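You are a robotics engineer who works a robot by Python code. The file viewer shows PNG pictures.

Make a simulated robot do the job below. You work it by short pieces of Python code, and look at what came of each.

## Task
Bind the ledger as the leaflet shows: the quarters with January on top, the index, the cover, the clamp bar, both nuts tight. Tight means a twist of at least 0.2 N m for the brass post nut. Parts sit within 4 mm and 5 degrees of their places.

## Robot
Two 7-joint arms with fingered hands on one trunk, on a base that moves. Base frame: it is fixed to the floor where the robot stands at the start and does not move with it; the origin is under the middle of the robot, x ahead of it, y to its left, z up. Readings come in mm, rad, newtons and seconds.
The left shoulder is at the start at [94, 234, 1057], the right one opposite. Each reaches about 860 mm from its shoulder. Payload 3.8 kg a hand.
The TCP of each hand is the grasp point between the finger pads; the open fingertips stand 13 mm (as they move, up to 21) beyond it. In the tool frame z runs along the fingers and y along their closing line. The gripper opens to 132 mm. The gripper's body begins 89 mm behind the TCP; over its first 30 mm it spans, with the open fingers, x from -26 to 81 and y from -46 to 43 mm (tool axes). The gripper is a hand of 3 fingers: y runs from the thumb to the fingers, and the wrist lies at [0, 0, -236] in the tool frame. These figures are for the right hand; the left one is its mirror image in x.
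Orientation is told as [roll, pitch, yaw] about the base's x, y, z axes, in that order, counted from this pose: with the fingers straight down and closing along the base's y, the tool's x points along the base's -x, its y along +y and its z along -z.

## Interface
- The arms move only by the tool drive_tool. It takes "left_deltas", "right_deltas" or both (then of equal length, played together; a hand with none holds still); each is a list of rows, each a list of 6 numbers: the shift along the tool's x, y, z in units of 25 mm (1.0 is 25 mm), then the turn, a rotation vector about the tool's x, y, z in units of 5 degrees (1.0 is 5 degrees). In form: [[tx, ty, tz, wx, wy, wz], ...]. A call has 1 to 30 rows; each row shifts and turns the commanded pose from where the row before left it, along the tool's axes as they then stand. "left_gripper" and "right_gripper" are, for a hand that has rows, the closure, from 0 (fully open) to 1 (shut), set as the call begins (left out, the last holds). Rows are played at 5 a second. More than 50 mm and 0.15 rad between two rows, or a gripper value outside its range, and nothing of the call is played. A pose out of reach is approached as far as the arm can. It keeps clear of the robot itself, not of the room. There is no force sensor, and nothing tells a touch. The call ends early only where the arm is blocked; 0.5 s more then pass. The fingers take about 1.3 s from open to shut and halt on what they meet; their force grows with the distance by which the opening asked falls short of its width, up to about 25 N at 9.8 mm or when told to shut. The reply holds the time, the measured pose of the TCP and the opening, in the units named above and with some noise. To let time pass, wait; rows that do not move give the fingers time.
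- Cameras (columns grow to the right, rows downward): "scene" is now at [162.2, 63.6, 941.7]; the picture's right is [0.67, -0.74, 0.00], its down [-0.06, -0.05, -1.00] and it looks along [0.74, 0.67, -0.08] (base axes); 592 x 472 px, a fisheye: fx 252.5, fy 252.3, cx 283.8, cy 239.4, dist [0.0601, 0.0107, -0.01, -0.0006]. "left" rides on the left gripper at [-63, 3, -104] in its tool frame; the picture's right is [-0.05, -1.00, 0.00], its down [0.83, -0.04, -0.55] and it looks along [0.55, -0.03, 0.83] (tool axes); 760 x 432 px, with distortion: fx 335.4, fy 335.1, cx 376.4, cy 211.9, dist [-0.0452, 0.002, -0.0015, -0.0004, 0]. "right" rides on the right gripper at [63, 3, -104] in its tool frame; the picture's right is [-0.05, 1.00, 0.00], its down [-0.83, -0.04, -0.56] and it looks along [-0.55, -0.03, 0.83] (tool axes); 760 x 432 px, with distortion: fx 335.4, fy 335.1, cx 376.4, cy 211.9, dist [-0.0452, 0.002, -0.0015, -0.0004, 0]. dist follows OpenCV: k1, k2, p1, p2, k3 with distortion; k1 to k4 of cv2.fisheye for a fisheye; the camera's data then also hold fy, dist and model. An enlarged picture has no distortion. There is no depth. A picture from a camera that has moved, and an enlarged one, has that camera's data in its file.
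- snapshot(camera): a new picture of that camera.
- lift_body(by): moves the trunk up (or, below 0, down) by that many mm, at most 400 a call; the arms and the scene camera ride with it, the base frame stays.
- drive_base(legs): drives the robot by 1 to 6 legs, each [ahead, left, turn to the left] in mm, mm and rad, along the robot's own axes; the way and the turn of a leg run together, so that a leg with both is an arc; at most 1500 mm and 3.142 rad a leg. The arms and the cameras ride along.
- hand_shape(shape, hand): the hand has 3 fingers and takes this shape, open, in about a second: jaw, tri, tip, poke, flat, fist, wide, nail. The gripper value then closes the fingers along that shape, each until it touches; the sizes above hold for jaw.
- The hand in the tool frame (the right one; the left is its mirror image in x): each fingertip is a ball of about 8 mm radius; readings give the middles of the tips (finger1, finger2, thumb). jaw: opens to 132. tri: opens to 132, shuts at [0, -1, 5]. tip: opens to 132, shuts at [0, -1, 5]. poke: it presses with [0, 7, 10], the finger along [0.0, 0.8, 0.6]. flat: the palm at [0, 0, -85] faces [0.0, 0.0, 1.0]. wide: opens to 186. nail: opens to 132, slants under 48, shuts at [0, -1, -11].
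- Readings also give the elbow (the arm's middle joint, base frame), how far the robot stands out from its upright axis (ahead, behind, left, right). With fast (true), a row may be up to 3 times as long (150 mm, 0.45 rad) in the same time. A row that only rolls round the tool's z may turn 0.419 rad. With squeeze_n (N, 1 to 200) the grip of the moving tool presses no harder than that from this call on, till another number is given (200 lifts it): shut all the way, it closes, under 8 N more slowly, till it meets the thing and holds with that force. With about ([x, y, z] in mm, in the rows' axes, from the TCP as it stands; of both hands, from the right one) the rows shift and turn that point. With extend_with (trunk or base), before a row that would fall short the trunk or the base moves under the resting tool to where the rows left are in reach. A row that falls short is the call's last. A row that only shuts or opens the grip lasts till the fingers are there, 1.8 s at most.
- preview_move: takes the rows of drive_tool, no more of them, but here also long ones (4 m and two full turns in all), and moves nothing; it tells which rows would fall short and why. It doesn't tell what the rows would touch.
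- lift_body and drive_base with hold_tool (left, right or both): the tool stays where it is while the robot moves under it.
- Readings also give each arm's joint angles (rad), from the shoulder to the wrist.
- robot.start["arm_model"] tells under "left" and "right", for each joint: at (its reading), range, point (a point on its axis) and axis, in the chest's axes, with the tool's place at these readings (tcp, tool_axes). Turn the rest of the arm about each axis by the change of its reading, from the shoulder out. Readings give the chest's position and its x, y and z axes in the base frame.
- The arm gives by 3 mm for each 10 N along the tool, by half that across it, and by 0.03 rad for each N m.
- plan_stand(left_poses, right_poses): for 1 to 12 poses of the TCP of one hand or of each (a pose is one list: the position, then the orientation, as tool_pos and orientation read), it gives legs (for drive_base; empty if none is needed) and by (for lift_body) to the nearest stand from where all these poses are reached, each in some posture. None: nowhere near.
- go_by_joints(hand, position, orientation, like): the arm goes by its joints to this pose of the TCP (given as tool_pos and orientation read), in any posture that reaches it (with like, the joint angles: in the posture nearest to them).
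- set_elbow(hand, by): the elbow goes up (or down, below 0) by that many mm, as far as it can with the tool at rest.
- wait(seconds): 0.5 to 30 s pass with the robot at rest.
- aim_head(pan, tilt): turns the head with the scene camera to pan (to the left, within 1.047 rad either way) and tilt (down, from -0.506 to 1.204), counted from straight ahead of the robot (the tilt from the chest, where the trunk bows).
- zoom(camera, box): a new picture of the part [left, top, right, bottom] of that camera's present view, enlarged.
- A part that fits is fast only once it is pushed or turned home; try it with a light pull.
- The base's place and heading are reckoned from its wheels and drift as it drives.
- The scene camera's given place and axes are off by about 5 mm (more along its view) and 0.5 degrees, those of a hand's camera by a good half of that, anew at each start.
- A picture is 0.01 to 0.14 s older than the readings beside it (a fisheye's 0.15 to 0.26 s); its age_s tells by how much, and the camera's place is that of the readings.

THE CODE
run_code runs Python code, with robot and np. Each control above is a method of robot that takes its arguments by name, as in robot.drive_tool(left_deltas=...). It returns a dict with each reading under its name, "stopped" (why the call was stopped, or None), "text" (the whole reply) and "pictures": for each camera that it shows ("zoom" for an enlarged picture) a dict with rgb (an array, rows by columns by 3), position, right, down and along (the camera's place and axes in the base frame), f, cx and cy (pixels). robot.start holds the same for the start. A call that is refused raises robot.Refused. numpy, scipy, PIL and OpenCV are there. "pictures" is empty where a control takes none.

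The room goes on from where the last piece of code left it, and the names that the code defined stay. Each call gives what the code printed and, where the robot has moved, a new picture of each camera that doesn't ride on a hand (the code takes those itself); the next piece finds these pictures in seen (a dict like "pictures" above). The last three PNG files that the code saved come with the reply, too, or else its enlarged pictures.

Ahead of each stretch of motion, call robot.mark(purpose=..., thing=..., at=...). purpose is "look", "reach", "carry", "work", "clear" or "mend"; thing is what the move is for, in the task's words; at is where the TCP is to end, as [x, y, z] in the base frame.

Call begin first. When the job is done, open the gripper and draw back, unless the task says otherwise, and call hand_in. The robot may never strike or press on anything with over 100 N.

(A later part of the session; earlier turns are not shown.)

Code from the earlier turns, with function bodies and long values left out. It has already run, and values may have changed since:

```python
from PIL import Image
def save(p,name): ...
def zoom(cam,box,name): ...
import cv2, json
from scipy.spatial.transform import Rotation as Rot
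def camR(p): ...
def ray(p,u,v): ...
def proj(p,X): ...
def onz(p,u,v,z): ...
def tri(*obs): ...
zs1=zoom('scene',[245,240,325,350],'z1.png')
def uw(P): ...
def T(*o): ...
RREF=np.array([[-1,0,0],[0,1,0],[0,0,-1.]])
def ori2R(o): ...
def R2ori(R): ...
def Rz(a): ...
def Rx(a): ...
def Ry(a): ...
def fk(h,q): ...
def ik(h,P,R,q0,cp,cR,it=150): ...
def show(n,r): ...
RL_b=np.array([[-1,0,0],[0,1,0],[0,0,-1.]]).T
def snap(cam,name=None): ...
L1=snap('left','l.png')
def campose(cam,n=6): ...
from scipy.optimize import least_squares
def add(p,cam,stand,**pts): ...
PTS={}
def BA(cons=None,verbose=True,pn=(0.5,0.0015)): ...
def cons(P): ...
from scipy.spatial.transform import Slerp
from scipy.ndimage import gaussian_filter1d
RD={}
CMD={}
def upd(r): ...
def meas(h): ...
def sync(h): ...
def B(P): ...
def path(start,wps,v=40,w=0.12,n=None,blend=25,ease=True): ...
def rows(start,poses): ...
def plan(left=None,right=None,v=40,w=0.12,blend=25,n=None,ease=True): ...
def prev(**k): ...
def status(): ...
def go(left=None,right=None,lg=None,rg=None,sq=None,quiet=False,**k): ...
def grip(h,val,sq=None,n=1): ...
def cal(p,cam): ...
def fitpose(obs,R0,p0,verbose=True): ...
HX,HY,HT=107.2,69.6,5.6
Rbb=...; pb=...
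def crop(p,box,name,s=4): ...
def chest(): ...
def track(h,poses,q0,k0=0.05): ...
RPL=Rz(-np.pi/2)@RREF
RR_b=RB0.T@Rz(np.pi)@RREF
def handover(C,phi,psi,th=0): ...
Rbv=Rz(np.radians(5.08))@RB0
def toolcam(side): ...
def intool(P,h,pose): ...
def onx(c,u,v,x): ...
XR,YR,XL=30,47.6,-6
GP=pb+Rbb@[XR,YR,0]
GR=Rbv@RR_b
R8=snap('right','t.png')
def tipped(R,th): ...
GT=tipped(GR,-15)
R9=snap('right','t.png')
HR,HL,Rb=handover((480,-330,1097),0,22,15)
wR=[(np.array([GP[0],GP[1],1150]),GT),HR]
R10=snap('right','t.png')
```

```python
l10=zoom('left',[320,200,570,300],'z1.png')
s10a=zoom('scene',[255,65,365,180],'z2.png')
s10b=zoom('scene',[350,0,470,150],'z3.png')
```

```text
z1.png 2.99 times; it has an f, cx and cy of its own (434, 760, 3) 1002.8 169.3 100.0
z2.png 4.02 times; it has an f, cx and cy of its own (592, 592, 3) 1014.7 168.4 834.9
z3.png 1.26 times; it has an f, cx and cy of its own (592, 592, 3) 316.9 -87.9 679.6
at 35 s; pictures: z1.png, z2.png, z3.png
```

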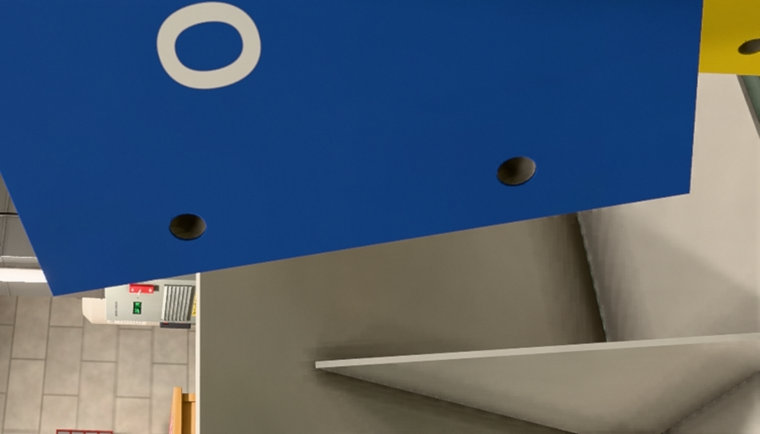

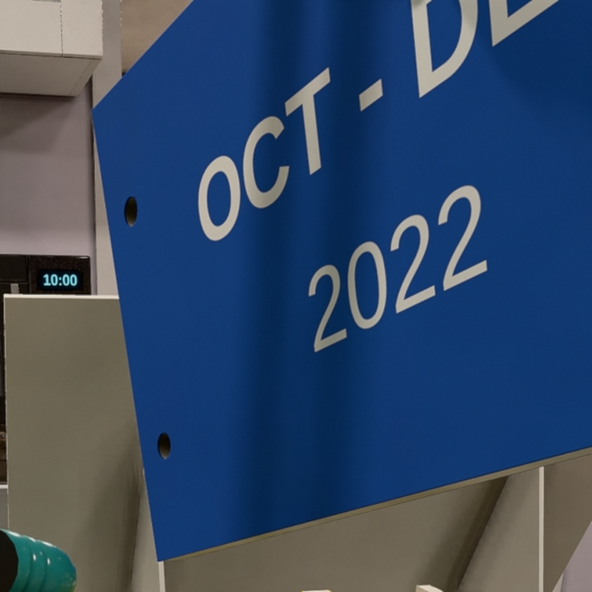

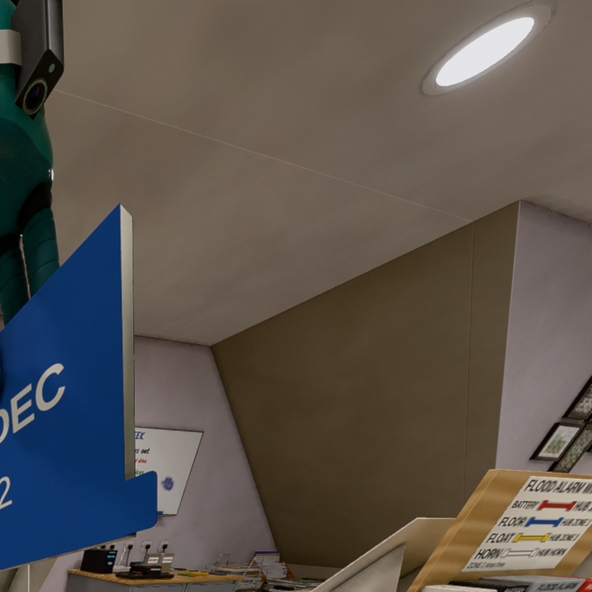

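```python
a,b,c,d=cal(l10,'left'),cal(s10a,'scene'),cal(s10b,'scene'),cal(R10,'right')
h1,e1=tri((a,187.5,226.5),(b,131,211.5)); h2,e2=tri((a,516,171),(b,164.5,446)); c1,e3=tri((a,53,296),(b,92,110)); c2,e4=tri((a,690,193),(b,158,561))
print(h1,e1,h2,e2,c1,e3,c2,e4); print('holes',np.linalg.norm(h1-h2),'width',np.linalg.norm(c1-c2),'inset',np.linalg.norm((h1+h2-c1-c2)/2))
HOX=-HX+14
p10,R10b=fitpose([(a,(HOX,35,HT),(187.5,226.5)),(a,(HOX,-35,HT),(516,171)),(a,(-HX,HY,HT),(53,296)),(a,(-HX,-HY,HT),(690,193)),(b,(HOX,35,HT),(131,211.5)),(b,(HOX,-35,HT),(164.5,446)),(b,(-HX,HY,HT),(92,110)),(b,(-HX,-HY,HT),(158,561)),(c,(HX,HY,HT),(120,203)),(c,(HX,HY,-HT),(132,216)),(d,(HX,HY,HT),(372,370)),(d,(HX,HY,-HT),(400,369))],Rb,[480,-330,1097])
print(p10,np.degrees(Rot.from_matrix(Rb.T@R10b).as_rotvec()))
pr,Rr=meas('right'); print('right tips in board',[R10b.T@(pr+Rr@np.array(t)-p10) for t in RD['right_fingertips']])
def onplane(c,u,v,p,n):
    o,dd=ray(c,u,v); return o+dd*((p-o)@n)/(dd@n)
fp=p10+R10b[:,2]*HT
print('hole dia',np.linalg.norm(onplane(a,169,227,fp,R10b[:,2])-onplane(a,206.5,226,fp,R10b[:,2])),np.linalg.norm(onplane(a,496.5,174,fp,R10b[:,2])-onplane(a,536,168,fp,R10b[:,2])))
print('post dia',27*np.linalg.norm((np.array([435.5,-69.6,880])-cal(zs1,'scene')['position']))/zs1['f'])
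```

```text
[ 575.994 -291.128 1102.384] [1.291 1.291] [ 554.337 -296.64  1034.267] [1.702 1.702] [ 601.407 -283.799 1133.039] [1.024 1.024] [ 556.226 -294.381  996.742] [1.995 1.995]
holes 71.68863937418081 width 143.98006611204497 inset 14.870708572692132
res [-4.1 -6.4 -1.5 -7.4 -1.6 -6.  -1.1 -6.8 -7.1  0.4 -8.6  1.3 -6.7  1.6 -9.5  1.7 -5.5  4.5 -5.5  4.8  1.2  2.5 -1.1  2.1]
[ 477.6   -329.138 1096.005] [-1.658 -0.257  1.875]
right tips in board [array([ 18.469,  43.1  , -11.098]), array([ 42.059,  42.451, -10.388]), array([30.291, 44.134, 11.057])]
hole dia 8.170873531893692 7.956618872896205
post dia 5.928299840570514
at 35 s; pictures: none, as the robot has not moved
```

```python
def settle(s=0.5):
    r=upd(robot.wait(seconds=s)); return r
settle(); status()
l11=zoom('left',[320,200,570,300],'z1.png')
s11a=zoom('scene',[255,65,365,180],'z2.png')
s11b=robot.zoom(camera='scene',box=[350,0,470,150])['pictures']['zoom']
for A_,B_ in((l10,l11),(s10a,s11a)): print(np.array(A_['position']),np.array(B_['position']),np.degrees(Rot.from_matrix(camR(A_).T@camR(B_)).as_rotvec()))
print(RD['chest position'],RD['chest axes'],RD['robot x, y, heading'])
```

```text
left [ 469.7 -261.  1111.3] err [ 1.1 -1.8  1.3] [-0.06 -0.03  0.38] open 185.6 q [1.079, 0.876, -0.956, 2.053, -2.424, 0.155, -2.597]
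right [ 463.7 -335.7 1151.9] err [-0.9  0.6  1.2] [-0.23  0.29 -0.28] open 8.6 q [2.087, 0.883, -1.548, 1.325, 2.164, -1.874, 2.115]
z1.png 2.99 times; it has an f, cx and cy of its own (434, 760, 3) 1002.8 169.3 100.0
z2.png 4.02 times; it has an f, cx and cy of its own (592, 592, 3) 1014.7 168.4 834.9
[ 398.8  119.2 1113.3] [ 398.9  119.2 1113.9] [ 0.016 -0.053  0.013]
[ 299.5  -16.3 1066.8] [ 299.7  -16.1 1066.6] [-0.017 -0.001 -0.005]
[132.5, -150.8, 1180.1] [[0.6953, 0.7036, -0.1469], [-0.7113, 0.7029, 0.0], [0.1033, 0.1045, 0.9891]] [143.5, -144.0, 0.791]
at 35 s; pictures: scene, z1.png, z2.png
```

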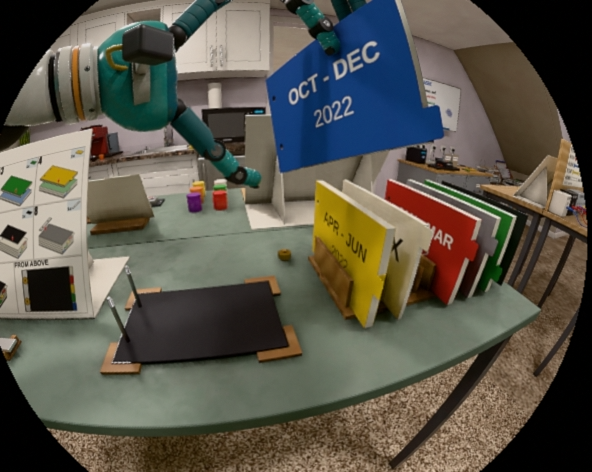

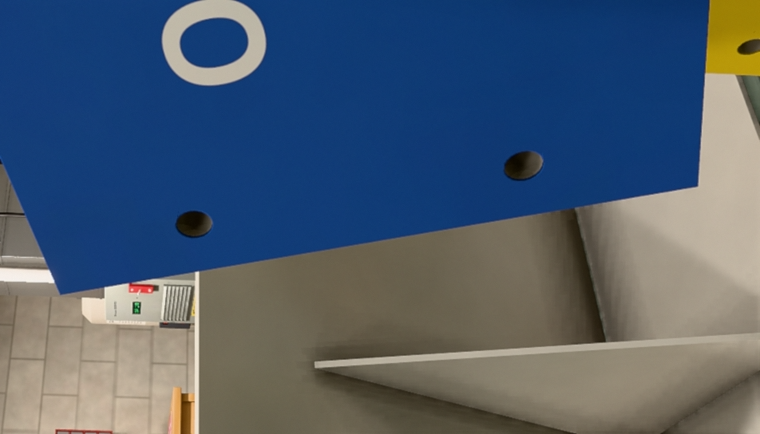

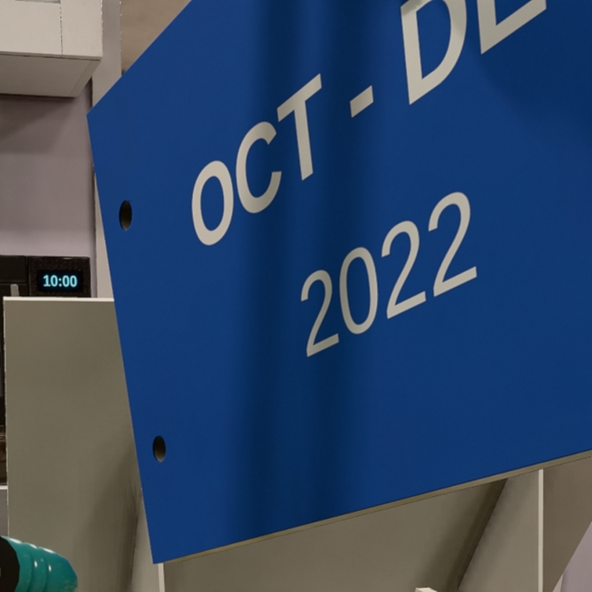

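```python
R11=snap('right')
ims=[crop(P,(350,340,420,390),'t.png',6) for P in (R8,R9,R10,R11)]
W_=Image.new('RGB',(420*4,300)); [W_.paste(im,(420*i,0)) for i,im in enumerate(ims)]; W_.save('z2.png')
save(s11b,'z3.png')
```

```text
at 35 s; pictures: t.png, z2.png, z3.png
```

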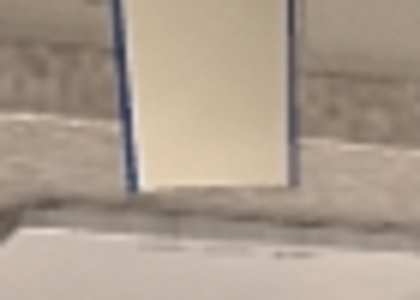

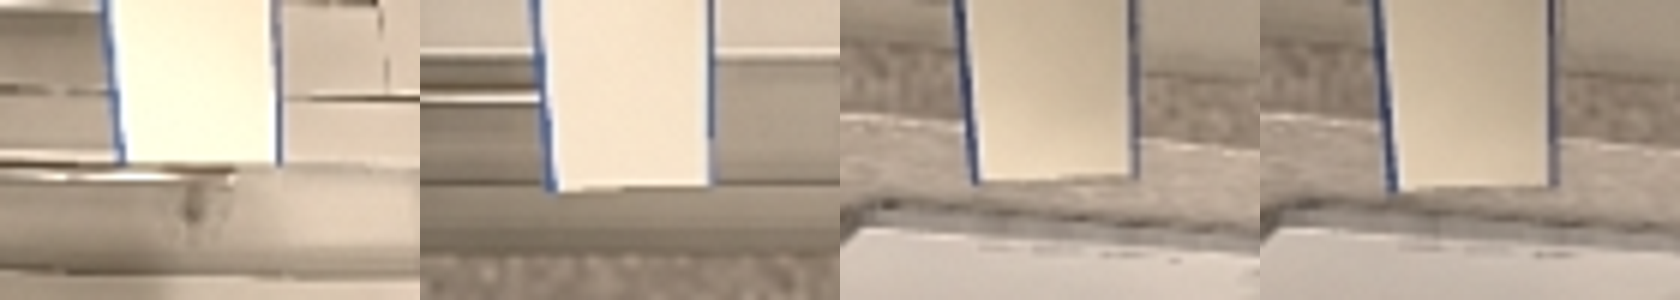

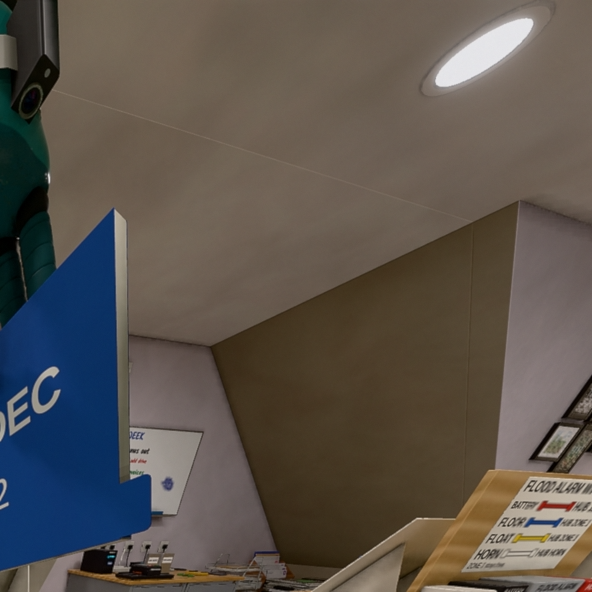

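```python
a,b,c,d=cal(l11,'left'),cal(s11a,'scene'),cal(s11b,'scene'),cal(R11,'right')
p10,R10b=fitpose([(a,(HOX,35,HT),(194.5,223.5)),(a,(HOX,-35,HT),(523.5,165.5)),(a,(-HX,HY,HT),(61,294)),(a,(-HX,-HY,HT),(697,186)),(b,(HOX,35,HT),(125.5,215)),(b,(HOX,-35,HT),(159,449)),(b,(-HX,HY,HT),(87,114)),(b,(-HX,-HY,HT),(153,564)),(c,(HX,HY,HT),(113,208)),(c,(HX,HY,-HT),(126,221)),(d,(HX,HY,HT),(371.5,371.5)),(d,(HX,HY,-HT),(399.5,370.5))],Rb,[480,-330,1097])
print(p10,np.degrees(Rot.from_matrix(Rb.T@R10b).as_rotvec()))
pr,Rr=meas('right'); print('right tips in board',[R10b.T@(pr+Rr@np.array(t)-p10) for t in RD['right_fingertips']])
add(l11,'left',1,hA=(194.5,223.5),hB=(523.5,165.5),cA=(61,294),cB=(697,186))
add(s11a,'scene',1,hA=(125.5,215),hB=(159,449),cA=(87,114),cB=(153,564))
add(s11b,'scene',1,cC=(113,208),cD=(126,221))
add(R11,'right',1,cC=(371.5,371.5,.7),cD=(399.5,370.5,.7))
cons0=cons
def cons1(P):
    n=np.linalg.norm
    return np.r_[cons0(P),(n(P['hA']-P['hB'])-n(P['tip1']-P['tip2']))/.15,(n(P['cA']-P['cB'])-n(P['cFL']-P['cNL']))/.6,(n(P['cA']-P['cC'])-n(P['yTNf']-P['yTFf']))/.5,(n(P['cA']-P['cC'])-n(P['bTNf']-P['bTFf']))/.5,(n(P['cA']-P['cB'])-n(P['yTNf']-P['yBNf']))/.5]
BA(cons1,verbose=['tip1','tip2','hA','hB','cA','cB','cC','cD','cNL','cFL','gTNf','gTNb'])
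P=PTS; n=np.linalg.norm; print(n(P['hA']-P['hB']),n(P['cA']-P['cB']),n(P['cA']-P['cC']),n(P['cC']-P['cD']),n(P['hA']+P['hB']-P['cA']-P['cB'])/2)
```

```text
res [-2.3 -1.3 -1.2 -2.  -0.1 -1.3 -0.2 -1.3 -1.4  0.3 -1.7  0.6 -2.   1.9 -2.6  0.9 -0.6 -0.1 -1.5 -0.   1.3 -0.9 -0.6 -1.2]
[ 478.416 -329.323 1095.648] [-1.539 -0.264  2.319]
right tips in board [array([20.203, 44.604, -9.417]), array([43.789, 43.775, -8.713]), array([32.04 , 45.593, 12.732])]
scene [2.43  0.339 0.67 ] [-0.217  0.32   0.002] sd [0.775 1.019 0.854] [0.097 0.137 0.094]
left [0.1   0.855 2.485] [0.143 0.108 0.165] sd [1.179 1.193 1.092] [0.154 0.152 0.127]
right [-0.859 -0.438  0.723] [-0.436 -0.025 -0.166] sd [0.935 1.032 1.018] [0.117 0.114 0.128]
base [ 1.071 -2.038 -4.346] rms 0.4634701034182825
 outlier bTFf ('right', np.float64(287.9), np.float64(-122.1), np.float64(1192.4)) [-4.411 -1.493]
cA [ 590.6 -280.  1130.4] [1.2 1.  1. ]
cB [ 552.5 -292.8  997.2] [1.6 1.1 1.1]
cC [ 401.3 -355.7 1194. ] [1.8 0.8 1.4]
cD [ 405.6 -366.9 1193.9] [1.9 0.8 1.4]
cFL [540.1 -55.5 827.3] [0.8 0.8 1. ]
cNL [401.  -55.8 827.3] [0.8 0.8 1. ]
gTNb [ 401.4 -631.   968.9] [1.3 1.7 1.3]
gTNf [ 401.5 -620.1  968.8] [1.2 1.5 1.1]
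hA [ 569.1 -288.2 1101.2] [1.4 1.1 0.9]
hB [ 549.8 -294.5 1034.4] [1.6 1.1 1. ]
tip1 [435.6 -69.5 898.3] [0.7 0.7 1. ]
tip2 [505.5 -69.6 898.3] [0.7 0.8 1. ]
69.89836008828203 139.1116107492658 213.59822812914092 11.983491418543766 13.651416184629086
at 35 s; pictures: none, as the robot has not moved
```

```python
HX,HY,HT=106.9,69.55,5.8; HOX=-HX+13.7
def comp(h,P,R):
    p,Rm=meas(h); return (np.array(P,float)-(p-CMD[h][0]), (CMD[h][1]@Rm.T)@R)
GL=(p10+R10b@[-5,0,0.7],R10b@RL_b)
G1=comp('left',*GL); G0=(G1[0]+R10b[:,2]*35,G1[1])
robot.mark(purpose='reach',thing='the OCT-DEC quarter',at=B(GL[0]))
prev(left=[G0,G1],v=20,w=0.08)
go(left=[G0,G1],lg=0.12,v=20,w=0.08)
print(GL[0],RD['left_fingertips'])
L12=snap('left','l.png'); R12=snap('right','r.png')
```

```text
8 rows: every row is in reach
left fingertips at the last pose, as now bent (base frame): [[573.0, 117.0, 1196.0], [583.0, 137.0, 1188.0], [545.0, 75.0, 998.0]]
t 37.3
left [ 482.2 -326.6 1095.1] err [ 0.7 -1.6  2.2] [-0.08 -0.11  0.22] open 162.5 q [1.107, 0.646, -0.956, 1.901, -2.339, 0.248, -2.475]
right [ 463.8 -335.9 1151.8] err [-0.8  0.4  1.1] [-0.23  0.29 -0.28] open 8.6 q [2.087, 0.883, -1.548, 1.325, 2.164, -1.874, 2.115]
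[ 482.595 -326.902 1094.177] [[-11.4, 90.2, -4.9], [12.0, 89.6, -5.0], [-0.3, -91.1, -5.9]]
at 37 s; pictures: scene, l.png, r.png
```

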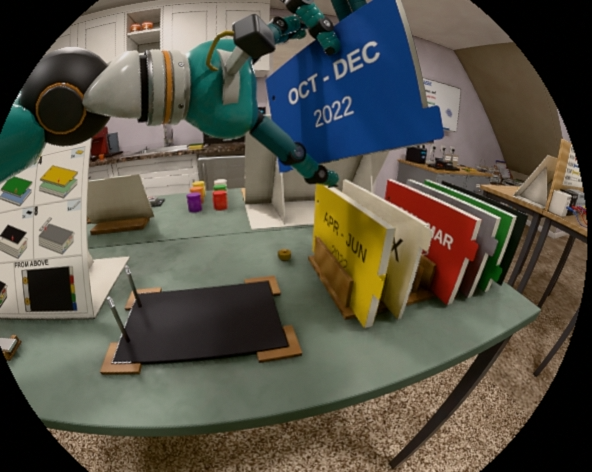

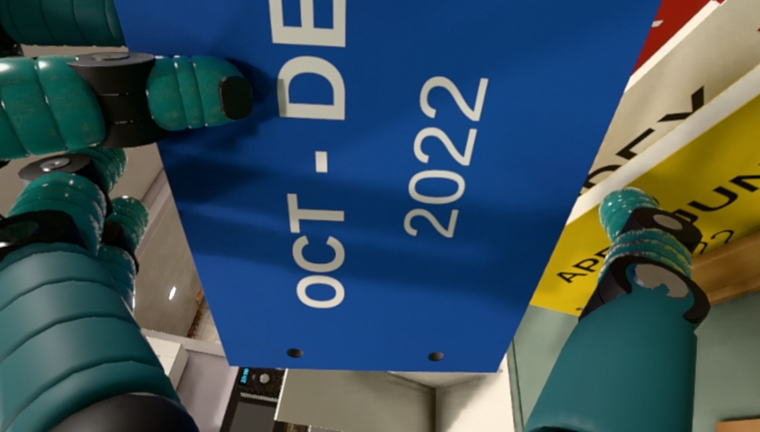

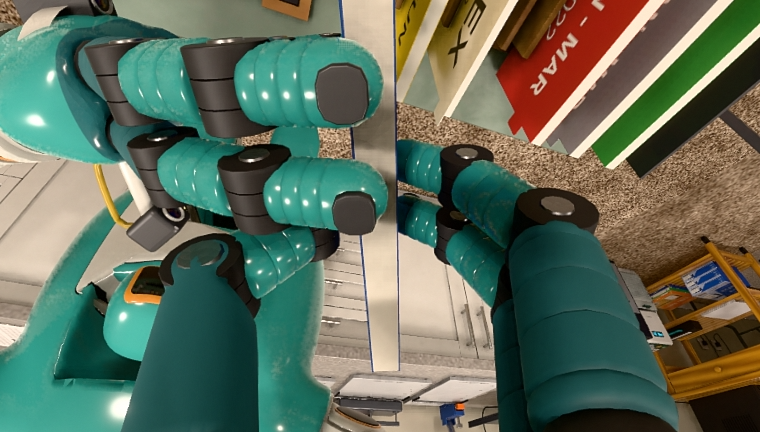

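```python
grip('left',1.0); settle(); status()
L13=snap('left','l.png'); R13=snap('right','r.png')
s13=zoom('scene',[250,90,390,220],'z1.png')
```

```text
left opening 129.0 [[-12.3, 73.9, 3.9], [12.1, 75.2, 3.3], [-0.3, -78.3, 1.5]] None
left [ 481.9 -327.5 1095.2] err [ 0.3 -2.5  2.3] [-0.08 -0.11  0.22] open 130.1 q [1.107, 0.648, -0.955, 1.902, -2.339, 0.248, -2.475]
right [ 465.4 -338.5 1151.5] err [ 0.8 -2.3  0.8] [0.08 0.23 0.11] open 8.6 q [2.086, 0.887, -1.546, 1.328, 2.162, -1.871, 2.108]
z1.png 3.66 times; it has an f, cx and cy of its own (592, 592, 3) 923.7 137.2 651.4
at 40 s; pictures: scene, l.png, r.png, z1.png
```

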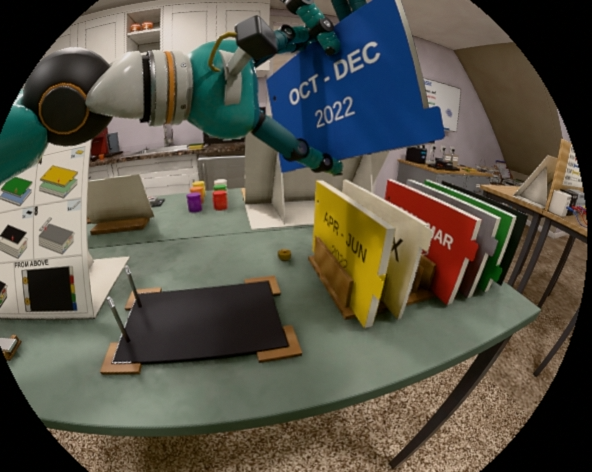

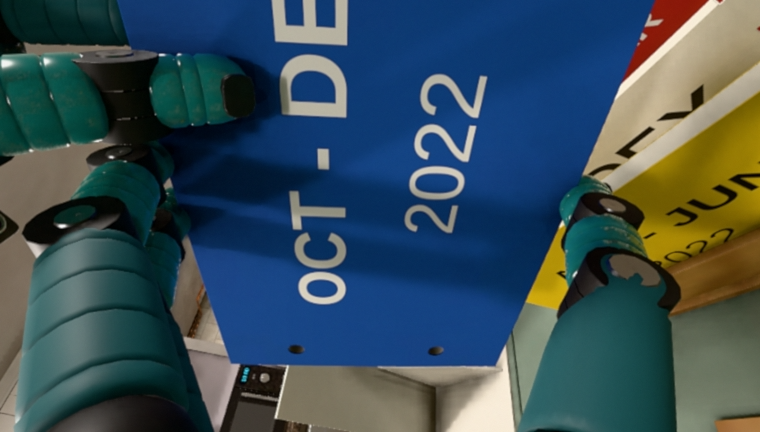

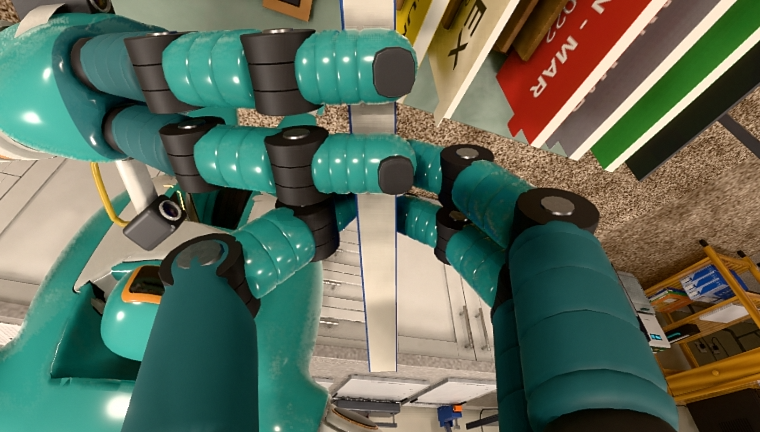

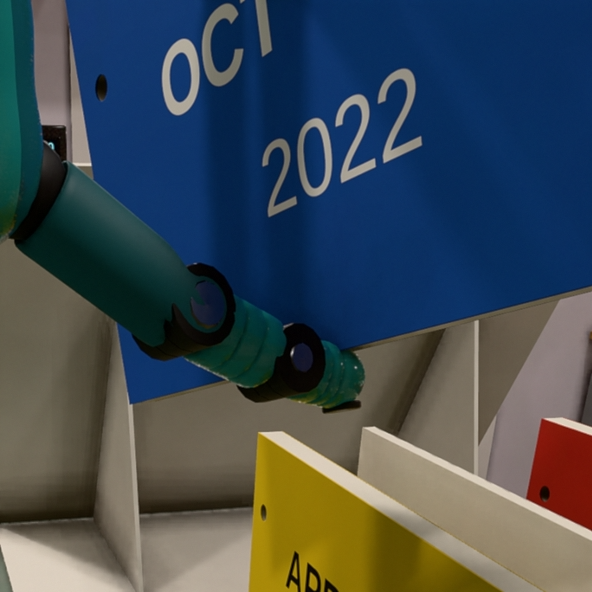

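```python
robot.mark(purpose='clear',thing='the OCT-DEC quarter',at=B(HR[0]-HR[1][:,2]*55))
grip('right',0.8); settle(); status(); print(RD['left_fingertips'])
L14=snap('left','l.png'); R14=snap('right','r.png')
```

```text
right opening 26.4 [[11.6, 20.3, 5.0], [-11.9, 20.4, 4.7], [-0.2, -22.2, 4.4]] None
left [ 481.7 -327.3 1095.2] err [ 0.2 -2.2  2.3] [-0.08 -0.11  0.22] open 130.6 q [1.107, 0.646, -0.956, 1.901, -2.34, 0.248, -2.475]
right [ 464.9 -338.5 1151.8] err [ 0.3 -2.2  1.1] [ 0.13  0.13 -0.01] open 26.4 q [2.086, 0.887, -1.545, 1.33, 2.162, -1.871, 2.11]
[[-12.1, 72.5, 5.4], [12.1, 73.3, 5.3], [0.8, -78.7, 2.3]]
at 41 s; pictures: scene, l.png, r.png
```

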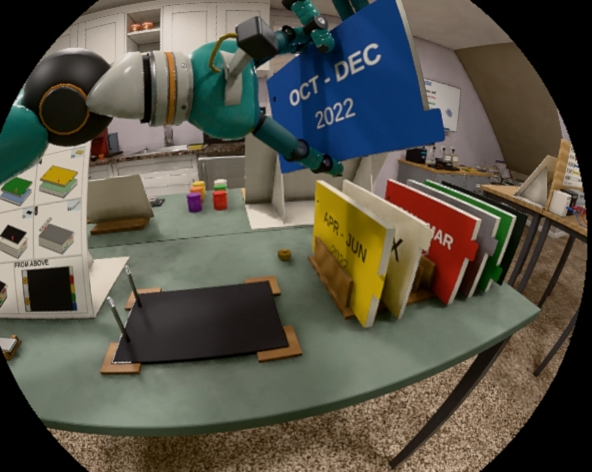

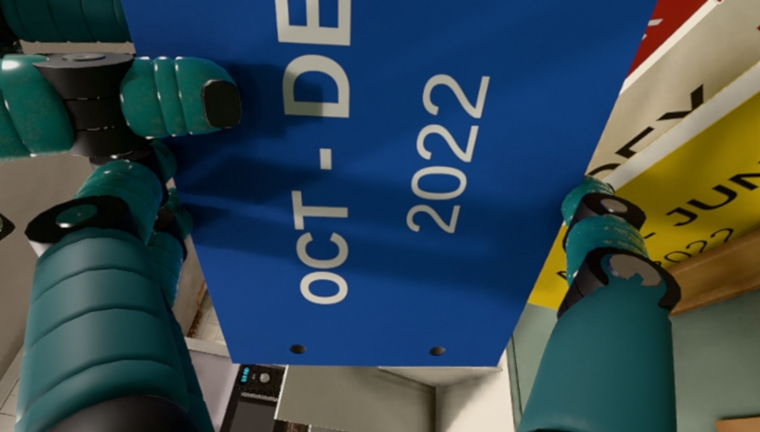

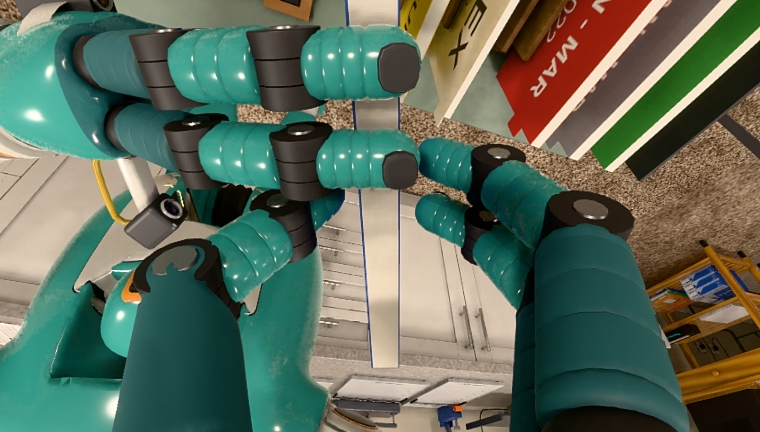

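```python
def board_pts(P,R,xl=-5):
    Rb_=R@RL_b.T; c=P-Rb_@[xl,0,0]
    g=[(x,y,z) for x in np.linspace(-HX,HX+18,12) for y in np.linspace(-HY,HY,7) for z in(-HT,HT)]+[(xl,-88,-10),(xl,88,-10),(xl,-88,15)]
    return c+np.array(g)@Rb_.T
def boxd(X,lo,hi): return np.linalg.norm(np.maximum(0,np.maximum(np.array(lo)-X,X-np.array(hi))),axis=1).min()
def clear(poses):
    o=[]
    for P,R in poses:
        X=board_pts(P,R); o.append([boxd(X,[385,-700,820],[620,-370,970]),boxd(X,[432,-73,820],[509,-66,899]),X[:,2].min(),X[:,0].min()])
    return np.array(o).min(0)
HOV=(np.array([470.5,-200,917.]),RPL)
sl=Slerp([0,1],Rot.from_matrix([CMD['left'][1],RPL]))
MID=(np.array([474,-245,1010.]),sl(0.55).as_matrix())
print(clear(path(CMD['left'],[MID])),clear(path(MID,[HOV])), (CMD['left'][1]@[0,0,1]),MID[1][:,2])
prev(left=[MID,HOV],w=0.08)
RFL=Rz(np.pi)@RREF
pR,RR_=CMD['right']
wR=[(pR-RR_[:,2]*42,RR_@Ry(np.radians(5))),(np.array([474,-420,1185.]),Rz(0.2)@RFL),(np.array([478.5,-625,1060.]),RFL),(np.array([478.5,-625,1000.]),RFL)]
prev(right=wR,v=35)
robot.mark(purpose='reach',thing='the JUL-SEP quarter',at=B([478.5,-625,953]))
go(right=wR,v=35,blend=18)
L15=snap('left','l.png'); R15=snap('right','r.png')
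```

```text
[ 48.67   82.718 930.917 343.526] [ 22.162  27.908 907.    363.017] [ 0.357 -0.934 -0.026] [ 0.395 -0.52  -0.757]
24 rows: every row is in reach
left fingertips at the last pose, as now bent (base frame): [[542.0, 219.0, 913.0], [526.0, 237.0, 913.0], [423.0, 123.0, 916.0]]
15 rows: every row is in reach
right fingertips at the last pose, as now bent (base frame): [[801.0, -133.0, 997.0], [783.0, -149.0, 997.0], [762.0, -110.0, 998.0]]
t 44.7
left [ 481.7 -327.3 1095.2] err [ 0.2 -2.2  2.3] [-0.08 -0.11  0.22] open 130.6 q [1.108, 0.649, -0.965, 1.897, -2.353, 0.239, -2.457]
right [ 480.1 -625.9 1003.5] err [ 1.6 -0.9  3.5] [0.11 0.29 0.21] open 26.5 q [1.737, 1.541, -1.665, 1.574, 1.862, -1.403, 1.943]
at 45 s; pictures: scene, l.png, r.png
```

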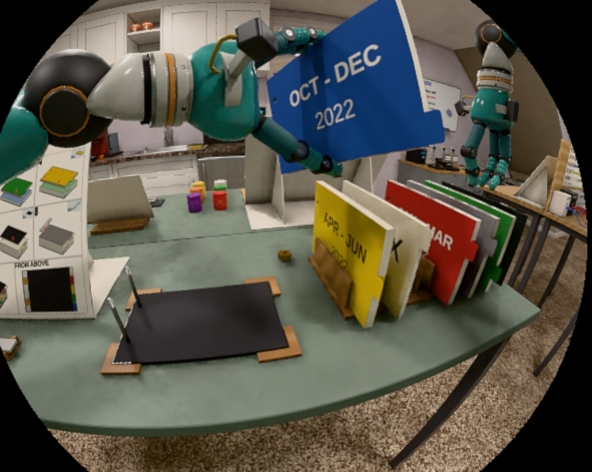

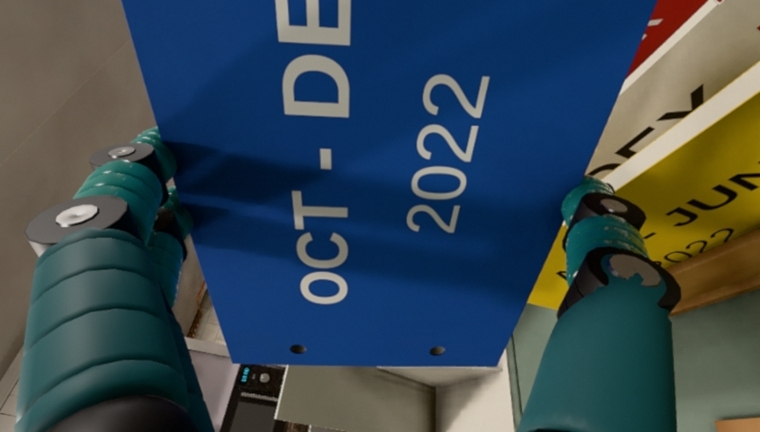

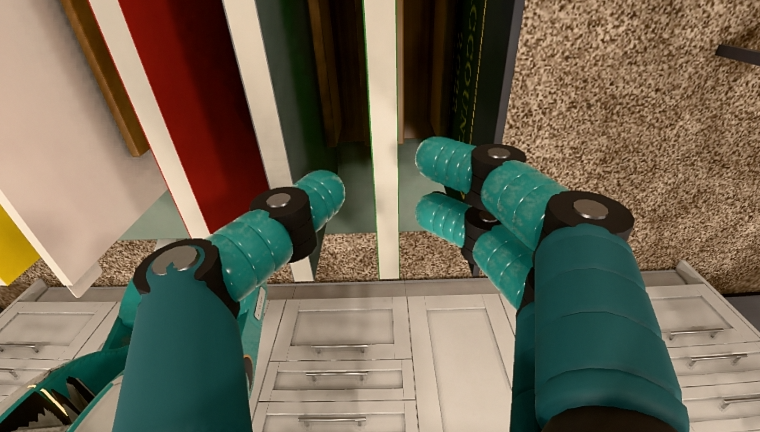

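```python
robot.mark(purpose='carry',thing='the OCT-DEC quarter',at=B([470.5,-157.7,834]))
MID=(np.array([474,-235,1005.]),MID[1])
print(clear(path(CMD['left'],[MID])),clear(path(MID,[HOV])))
go(left=[MID],w=0.08,v=25)
L16=snap('left','l.png'); print(RD['left_fingertips'])
```

```text
[ 48.815  71.554 925.917 343.526] [ 25.107  27.908 907.    363.017]
t 48.0
left [ 474.6 -238.  1005.6] err [ 0.6 -3.   0.6] [-0.    0.12  0.05] open 130.2 q [1.304, 0.71, -0.937, 1.998, -2.079, 1.211, -2.019]
right [ 479.9 -625.7 1003.6] err [ 1.4 -0.7  3.6] [0.11 0.29 0.21] open 26.5 q [1.785, 1.548, -1.714, 1.583, 1.874, -1.393, 1.941]
[[-12.4, 74.2, 5.1], [12.1, 73.3, 5.3], [-0.3, -77.6, 2.4]]
at 48 s; pictures: scene, l.png
```

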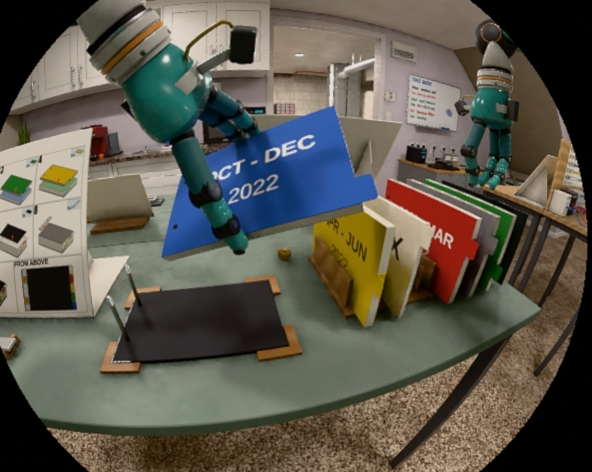

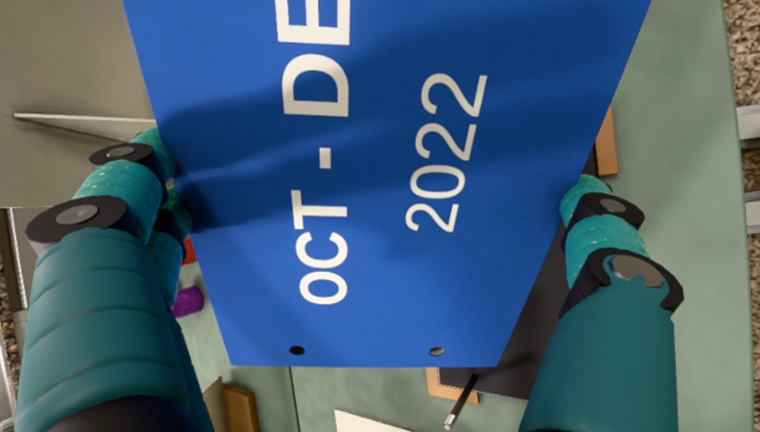

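```python
go(left=[HOV],w=0.08,v=22); settle(); status(); print(RD['left_fingertips'])
L17=snap('left','l.png')
l17=zoom('left',[220,310,520,432],'z1.png')
s17=zoom('scene',[85,220,225,360],'z2.png')
```

```text
t 50.8
left [ 471.5 -201.4  919.5] err [ 1.  -1.4  2.5] [-0.23 -0.23  0.16] open 130.2 q [1.489, 0.443, -1.119, 1.452, -1.775, 1.658, -1.902]
right [ 479.9 -625.6 1003.7] err [ 1.4 -0.6  3.7] [0.11 0.29 0.21] open 26.5 q [1.785, 1.548, -1.714, 1.583, 1.874, -1.393, 1.941]
left [ 471.5 -201.5  919.4] err [ 1.  -1.5  2.4] [-0.06  0.11  0.33] open 130.3 q [1.491, 0.44, -1.119, 1.442, -1.768, 1.662, -1.909]
right [ 479.9 -625.7 1003.6] err [ 1.4 -0.7  3.6] [0.11 0.29 0.21] open 26.5 q [1.785, 1.548, -1.714, 1.583, 1.874, -1.393, 1.941]
[[-12.4, 74.2, 5.1], [12.1, 73.3, 5.3], [0.3, -78.0, 3.2]]
z1.png 2.45 times; it has an f, cx and cy of its own (434, 760, 3) 823.1 396.0 -167.1
z2.png 2.95 times; it has an f, cx and cy of its own (592, 592, 3) 744.7 768.0 97.1
at 51 s; pictures: scene, l.png, z1.png, z2.png
```

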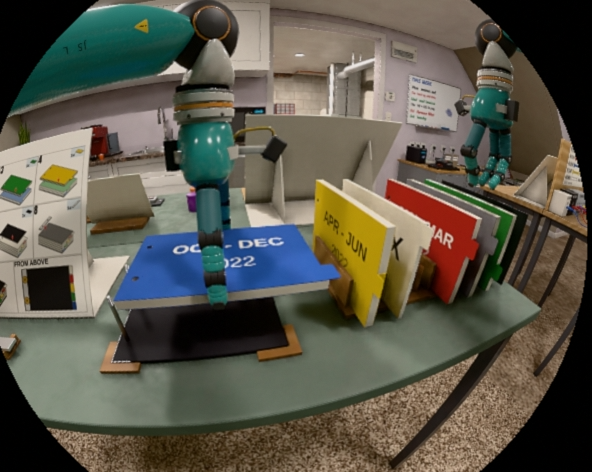

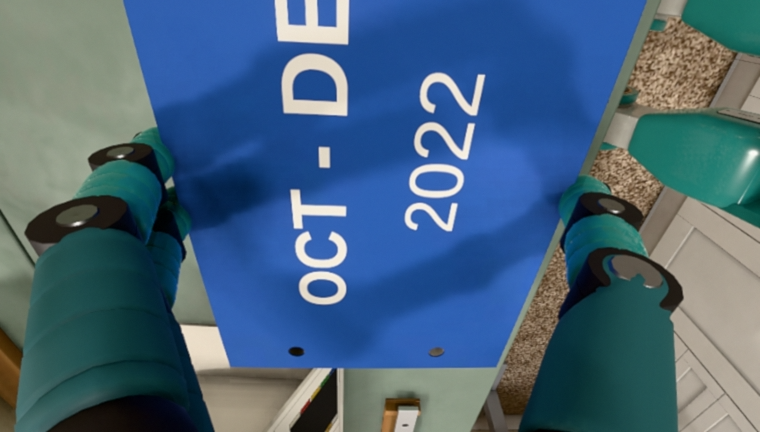

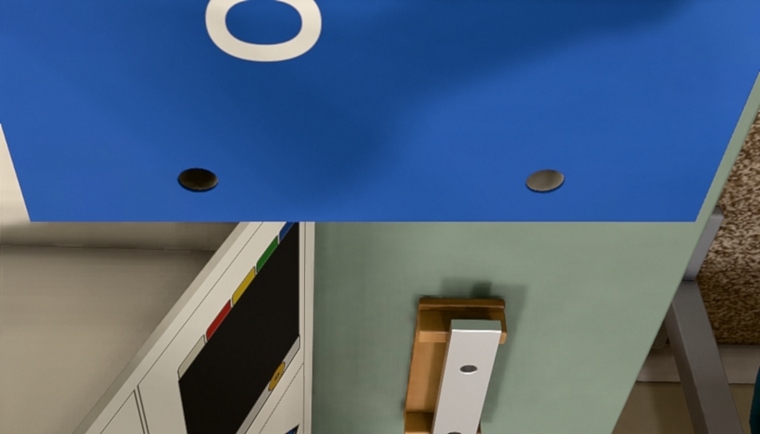

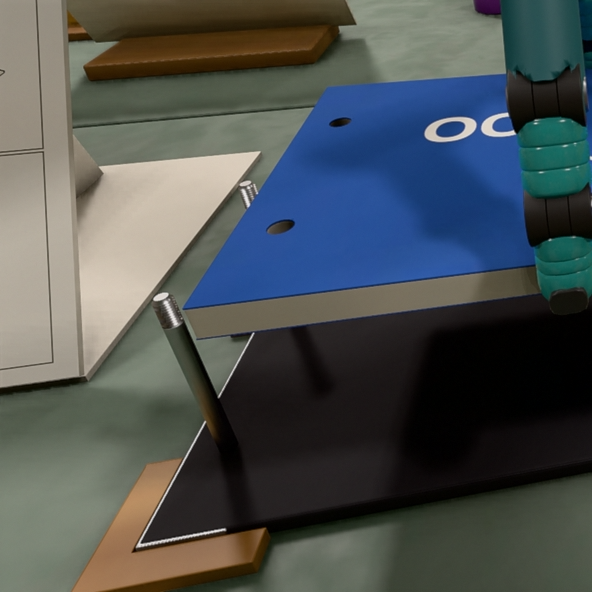

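```python
s17a=zoom('scene',[100,235,165,310],'z1.png')
s17b=zoom('scene',[280,215,350,300],'z2.png')
s17c=zoom('scene',[0,300,150,385],'z3.png')
```

```text
z1.png 6.27 times; it has an f, cx and cy of its own (592, 592, 3) 1583.5 1385.0 45.7
z2.png 6.74 times; it has an f, cx and cy of its own (592, 592, 3) 1702.3 78.0 168.4
z3.png 1.25 times; it has an f, cx and cy of its own (592, 592, 3) 314.9 675.2 -83.5
at 51 s; pictures: z1.png, z2.png, z3.png
```

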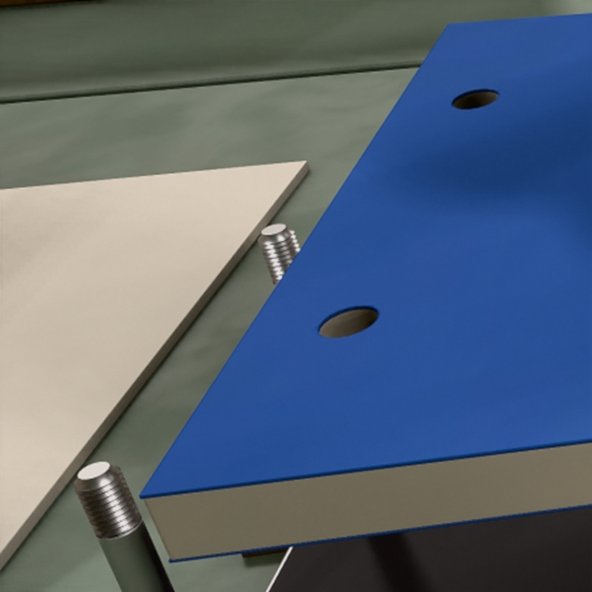

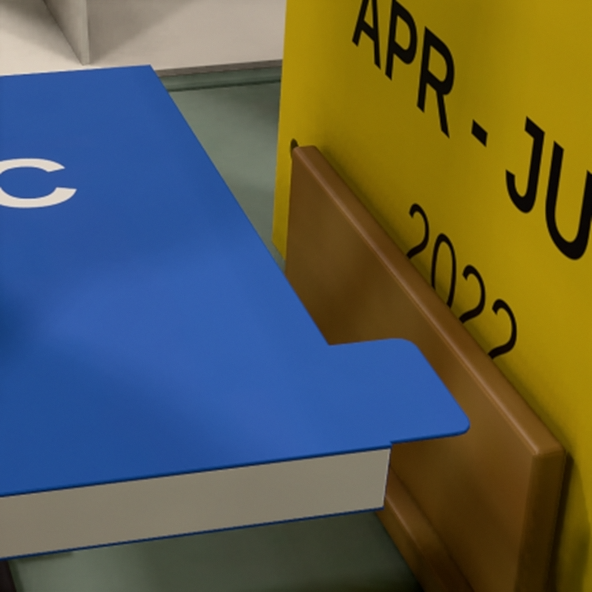

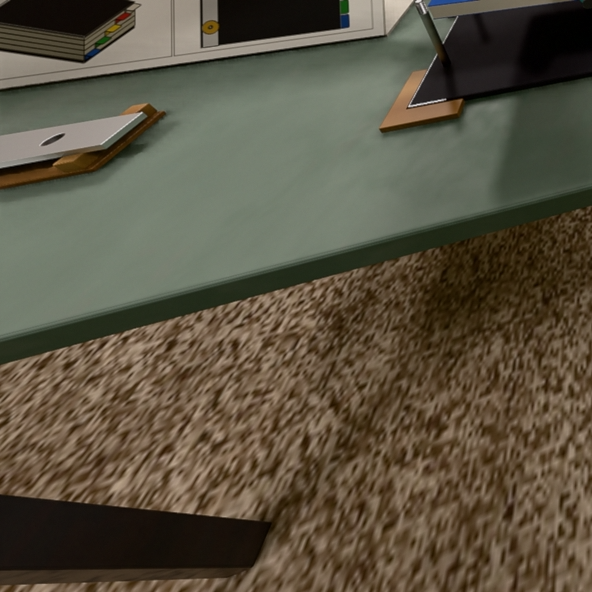

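```python
from scipy.ndimage import map_coordinates
def ell(p,uv,a,b=None,ang=0,show=None):
    """edge of a roughly elliptic blob: strongest colour change along spokes"""
    im=cv2.GaussianBlur(np.asarray(p['rgb']).astype(np.float32),(0,0),0.8); b=b or a; c=np.array(uv,float); ang=np.radians(ang)
    for it,(lo,hi) in enumerate(((0.6,1.45),(0.82,1.2),(0.88,1.13))):
        pts=[]
        for t in np.linspace(0,2*np.pi,48,endpoint=False):
            d=Rz(ang)[:2,:2]@[a*np.cos(t),b*np.sin(t)]; s=np.linspace(lo,hi,60); X=c+s[:,None]*d
            V=np.stack([map_coordinates(im[...,k],[X[:,1],X[:,0]],order=1,mode='nearest') for k in range(3)],1)
            g=gaussian_filter1d(np.linalg.norm(np.gradient(V,axis=0),axis=1),2); pts.append(X[g.argmax()])
        pts=np.array(pts,np.float32)
        for k in range(3):
            (cx,cy),(w,h),an=cv2.fitEllipse(pts); q=(pts-[cx,cy])@Rz(np.radians(an))[:2,:2]; e=np.abs(np.hypot(q[:,0]/(w/2),q[:,1]/(h/2))-1)
            if k<2: pts=pts[e<=np.percentile(e,85)]
        c=np.array([cx,cy]); a,b,ang=w/2,h/2,np.radians(an)
    ELL.append((p,c,a,b,np.degrees(ang)))
    return (float(c[0]),float(c[1]))
ELL=[]
def showell(name='e.png'):
    tiles=[]
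    for p,c,a,b,an in ELL:
        r=int(max(a,b)*1.8)+2; s=240/(2*r); M=np.array([[s,0,120-s*c[0]],[0,s,120-s*c[1]]]); t=cv2.warpAffine(np.asarray(p['rgb']).astype(np.uint8),M,(240,240),flags=cv2.INTER_CUBIC)
        cv2.ellipse(t,((120,120),(2*a*s,2*b*s),an),(255,0,255),1); cv2.circle(t,(120,120),2,(255,0,255),-1); tiles.append(t)
    Image.fromarray(np.hstack(tiles)).save(name); ELL.clear()
def joint(views,R0,p0,ht,fixed=(),cp=(0.8,0.002),verbose=True):
    """views: {cam:[(pic,model pt or world pt,uv,sigma_px,isworld)]}; each camera gets a small pose correction"""
    cams=list(views)
    def f(x):
        R=Rot.from_rotvec(x[3:6]*0.01).as_matrix()@R0; r=[]
        for i,cn in enumerate(cams):
            e=x[6+6*i:12+6*i]
            for pic,m,uv,sg,isw in views[cn]:
                c=dict(cal(pic,cn)); Rc=Rot.from_rotvec(e[3:]*cp[1]).as_matrix()@camR(c); c['position']=c['position']+e[:3]*cp[0]; c['right'],c['down'],c['along']=Rc.T
                X=np.array(m,float) if isw else R@np.array(m,float)+x[:3]
                r+=list((proj(c,X)[0]-uv)/sg)
        return np.r_[r,x[6:]]
    s=least_squares(f,np.r_[p0,np.zeros(3+6*len(cams))],loss='soft_l1',f_scale=2); R=Rot.from_rotvec(s.x[3:6]*0.01).as_matrix()@R0
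    cov=np.linalg.inv(s.jac.T@s.jac)
    if verbose: print('res',s.fun[:-6*len(cams)].round(1)); print('cam corr',s.x[6:].round(1),'sd',np.sqrt(np.diag(cov))[:6].round(2))
    return s.x[:3],R
RBF=np.array([[0,-1,0],[1,0,0],[0,0,1.]]).T
T1,T2=PTS['tip1'].copy(),PTS['tip2'].copy()
sA=ell(s17a,(475,99),24,9,-10); sB=ell(s17a,(349,322),31,14,-14); t1=ell(s17a,(94,471),16,8,-18); t2=ell(s17a,(274,230),12,5,-10)
lA=ell(l17,(198,180),20,11); lB=ell(l17,(545,180),19,11); showell(); print(sA,sB,t1,t2,lA,lB)
V={'scene':[(s17a,(HOX,35,HT),sA,.7,0),(s17a,(HOX,-35,HT),sB,.7,0),(s17a,T1,t1,.7,1),(s17a,T2,t2,.7,1),(s17a,(-HX,HY,HT),(448,25),2,0),(s17a,(-HX,-HY,HT),(140,496),2,0),(s17a,(-HX,-HY,-HT),(169,562),2,0),(s17b,(HX,HY,HT),(150,65),2,0),(s17b,(HX,-HY,-HT),(384,510),2,0),(s17,PTS['cNL'],(140,545),1.5,1)],
   'left':[(l17,(HOX,35,HT),lA,.5,0),(l17,(HOX,-35,HT),lB,.5,0),(l17,(-HX,HY,HT),(30,221),1.2,0),(l17,(-HX,-HY,HT),(696,221),1.2,0)]}
pB,RBm=joint(V,RBF,[470,-205,919],HT)
print(pB,np.degrees(Rot.from_matrix(RBm@RBF.T).as_rotvec()))
print('holes bottom',pB+RBm@[HOX,-35,-HT],pB+RBm@[HOX,35,-HT],T1,T2)
pl_,Rl_=meas('left'); print('board in tool',Rl_.T@(pB-pl_),np.degrees(Rot.from_matrix(Rl_.T@RBm@RL_b).as_rotvec()))
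```

```text
(474.80157470703125, 98.58319854736328) (348.26385498046875, 321.3869934082031) (93.48867797851562, 470.11700439453125) (273.1685791015625, 228.85707092285156) (197.3133544921875, 179.74081420898438) (544.1443481445312, 179.9788818359375)
res [ 0.5 -0.3 -0.3  0.8  0.2  0.2  0.  -0.   0.2 -0.7  0.  -0.7  0.2 -0.8 -0.6  0.9  0.1 -0.5 -1.5  0.1 -0.5  0.2  0.9  0.5  1.4 -0.3 -2.3 -1.4]
cam corr [ 0.3 -0.4 -0.5  0.4  0.7 -0.6 -2.7  1.3 -0.5 -0.2  0.2  0.7] sd [0.49 0.29 0.42 0.28 0.21 0.22]
[ 467.964 -204.799  915.074] [ 0.888 -1.565  0.065]
holes bottom [ 433.011 -111.553  909.763] [ 502.985 -111.488  911.676] [435.613 -69.53  898.281] [505.544 -69.566 898.269]
board in tool [-3.291 -3.514  4.337] [-1.682  0.941  0.267]
at 51 s; pictures: e.png
```

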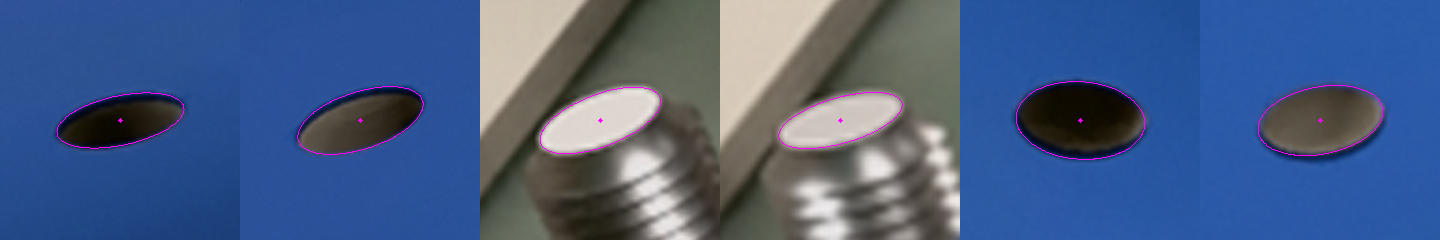

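```python
l17b=zoom('left',[330,365,440,432],'z1.png')
s17d=zoom('scene',[0,300,110,365],'z2.png')
pS,RS=joint({'scene':V['scene']},RBF,[470,-205,919],HT); print(pS,np.degrees(Rot.from_matrix(RS@RBF.T).as_rotvec()))
pS,RS=joint(V,RBF,[470,-205,919],HT,cp=(2,0.004)); print(pS,np.degrees(Rot.from_matrix(RS@RBF.T).as_rotvec()))
crop(L1,(210,55,440,140),'z3.png',5)
```

```text
z1.png 6.13 times; it has an f, cx and cy of its own (434, 760, 3) 2054.6 325.3 -949.8
z2.png 1.26 times; it has an f, cx and cy of its own (592, 592, 3) 317.7 681.2 -89.5
res [ 0.4 -0.4 -0.4  1.1  0.3 -0.1  0.1  0.1  0.1 -0.8  0.  -0.5  0.2 -0.6 -0.5  0.7  0.3 -0.6 -1.6 -0. ]
cam corr [ 0.  -0.5 -0.4  0.1  0.6 -0.5] sd [0.55 0.33 0.46 0.28 0.26 0.24]
[ 467.723 -204.912  915.302] [ 0.852 -1.602  0.082]
res [ 0.3 -0.3 -0.3  1.   0.2  0.2 -0.  -0.2  0.1 -0.8  0.  -0.6  0.2 -0.7 -0.6  0.9  0.3 -0.5 -0.9  0.  -0.9  0.   1.1  0.5  1.2 -0.2 -1.9 -1.1]
cam corr [ 0.1 -0.4 -0.4  0.9  0.5 -0.3 -1.2  0.6 -0.2 -0.4 -0.   0.3] sd [0.66 0.44 0.69 0.4  0.28 0.27]
[ 467.862 -204.896  914.74 ] [ 1.062 -1.548  0.085]
at 51 s; pictures: z1.png, z2.png, z3.png
```

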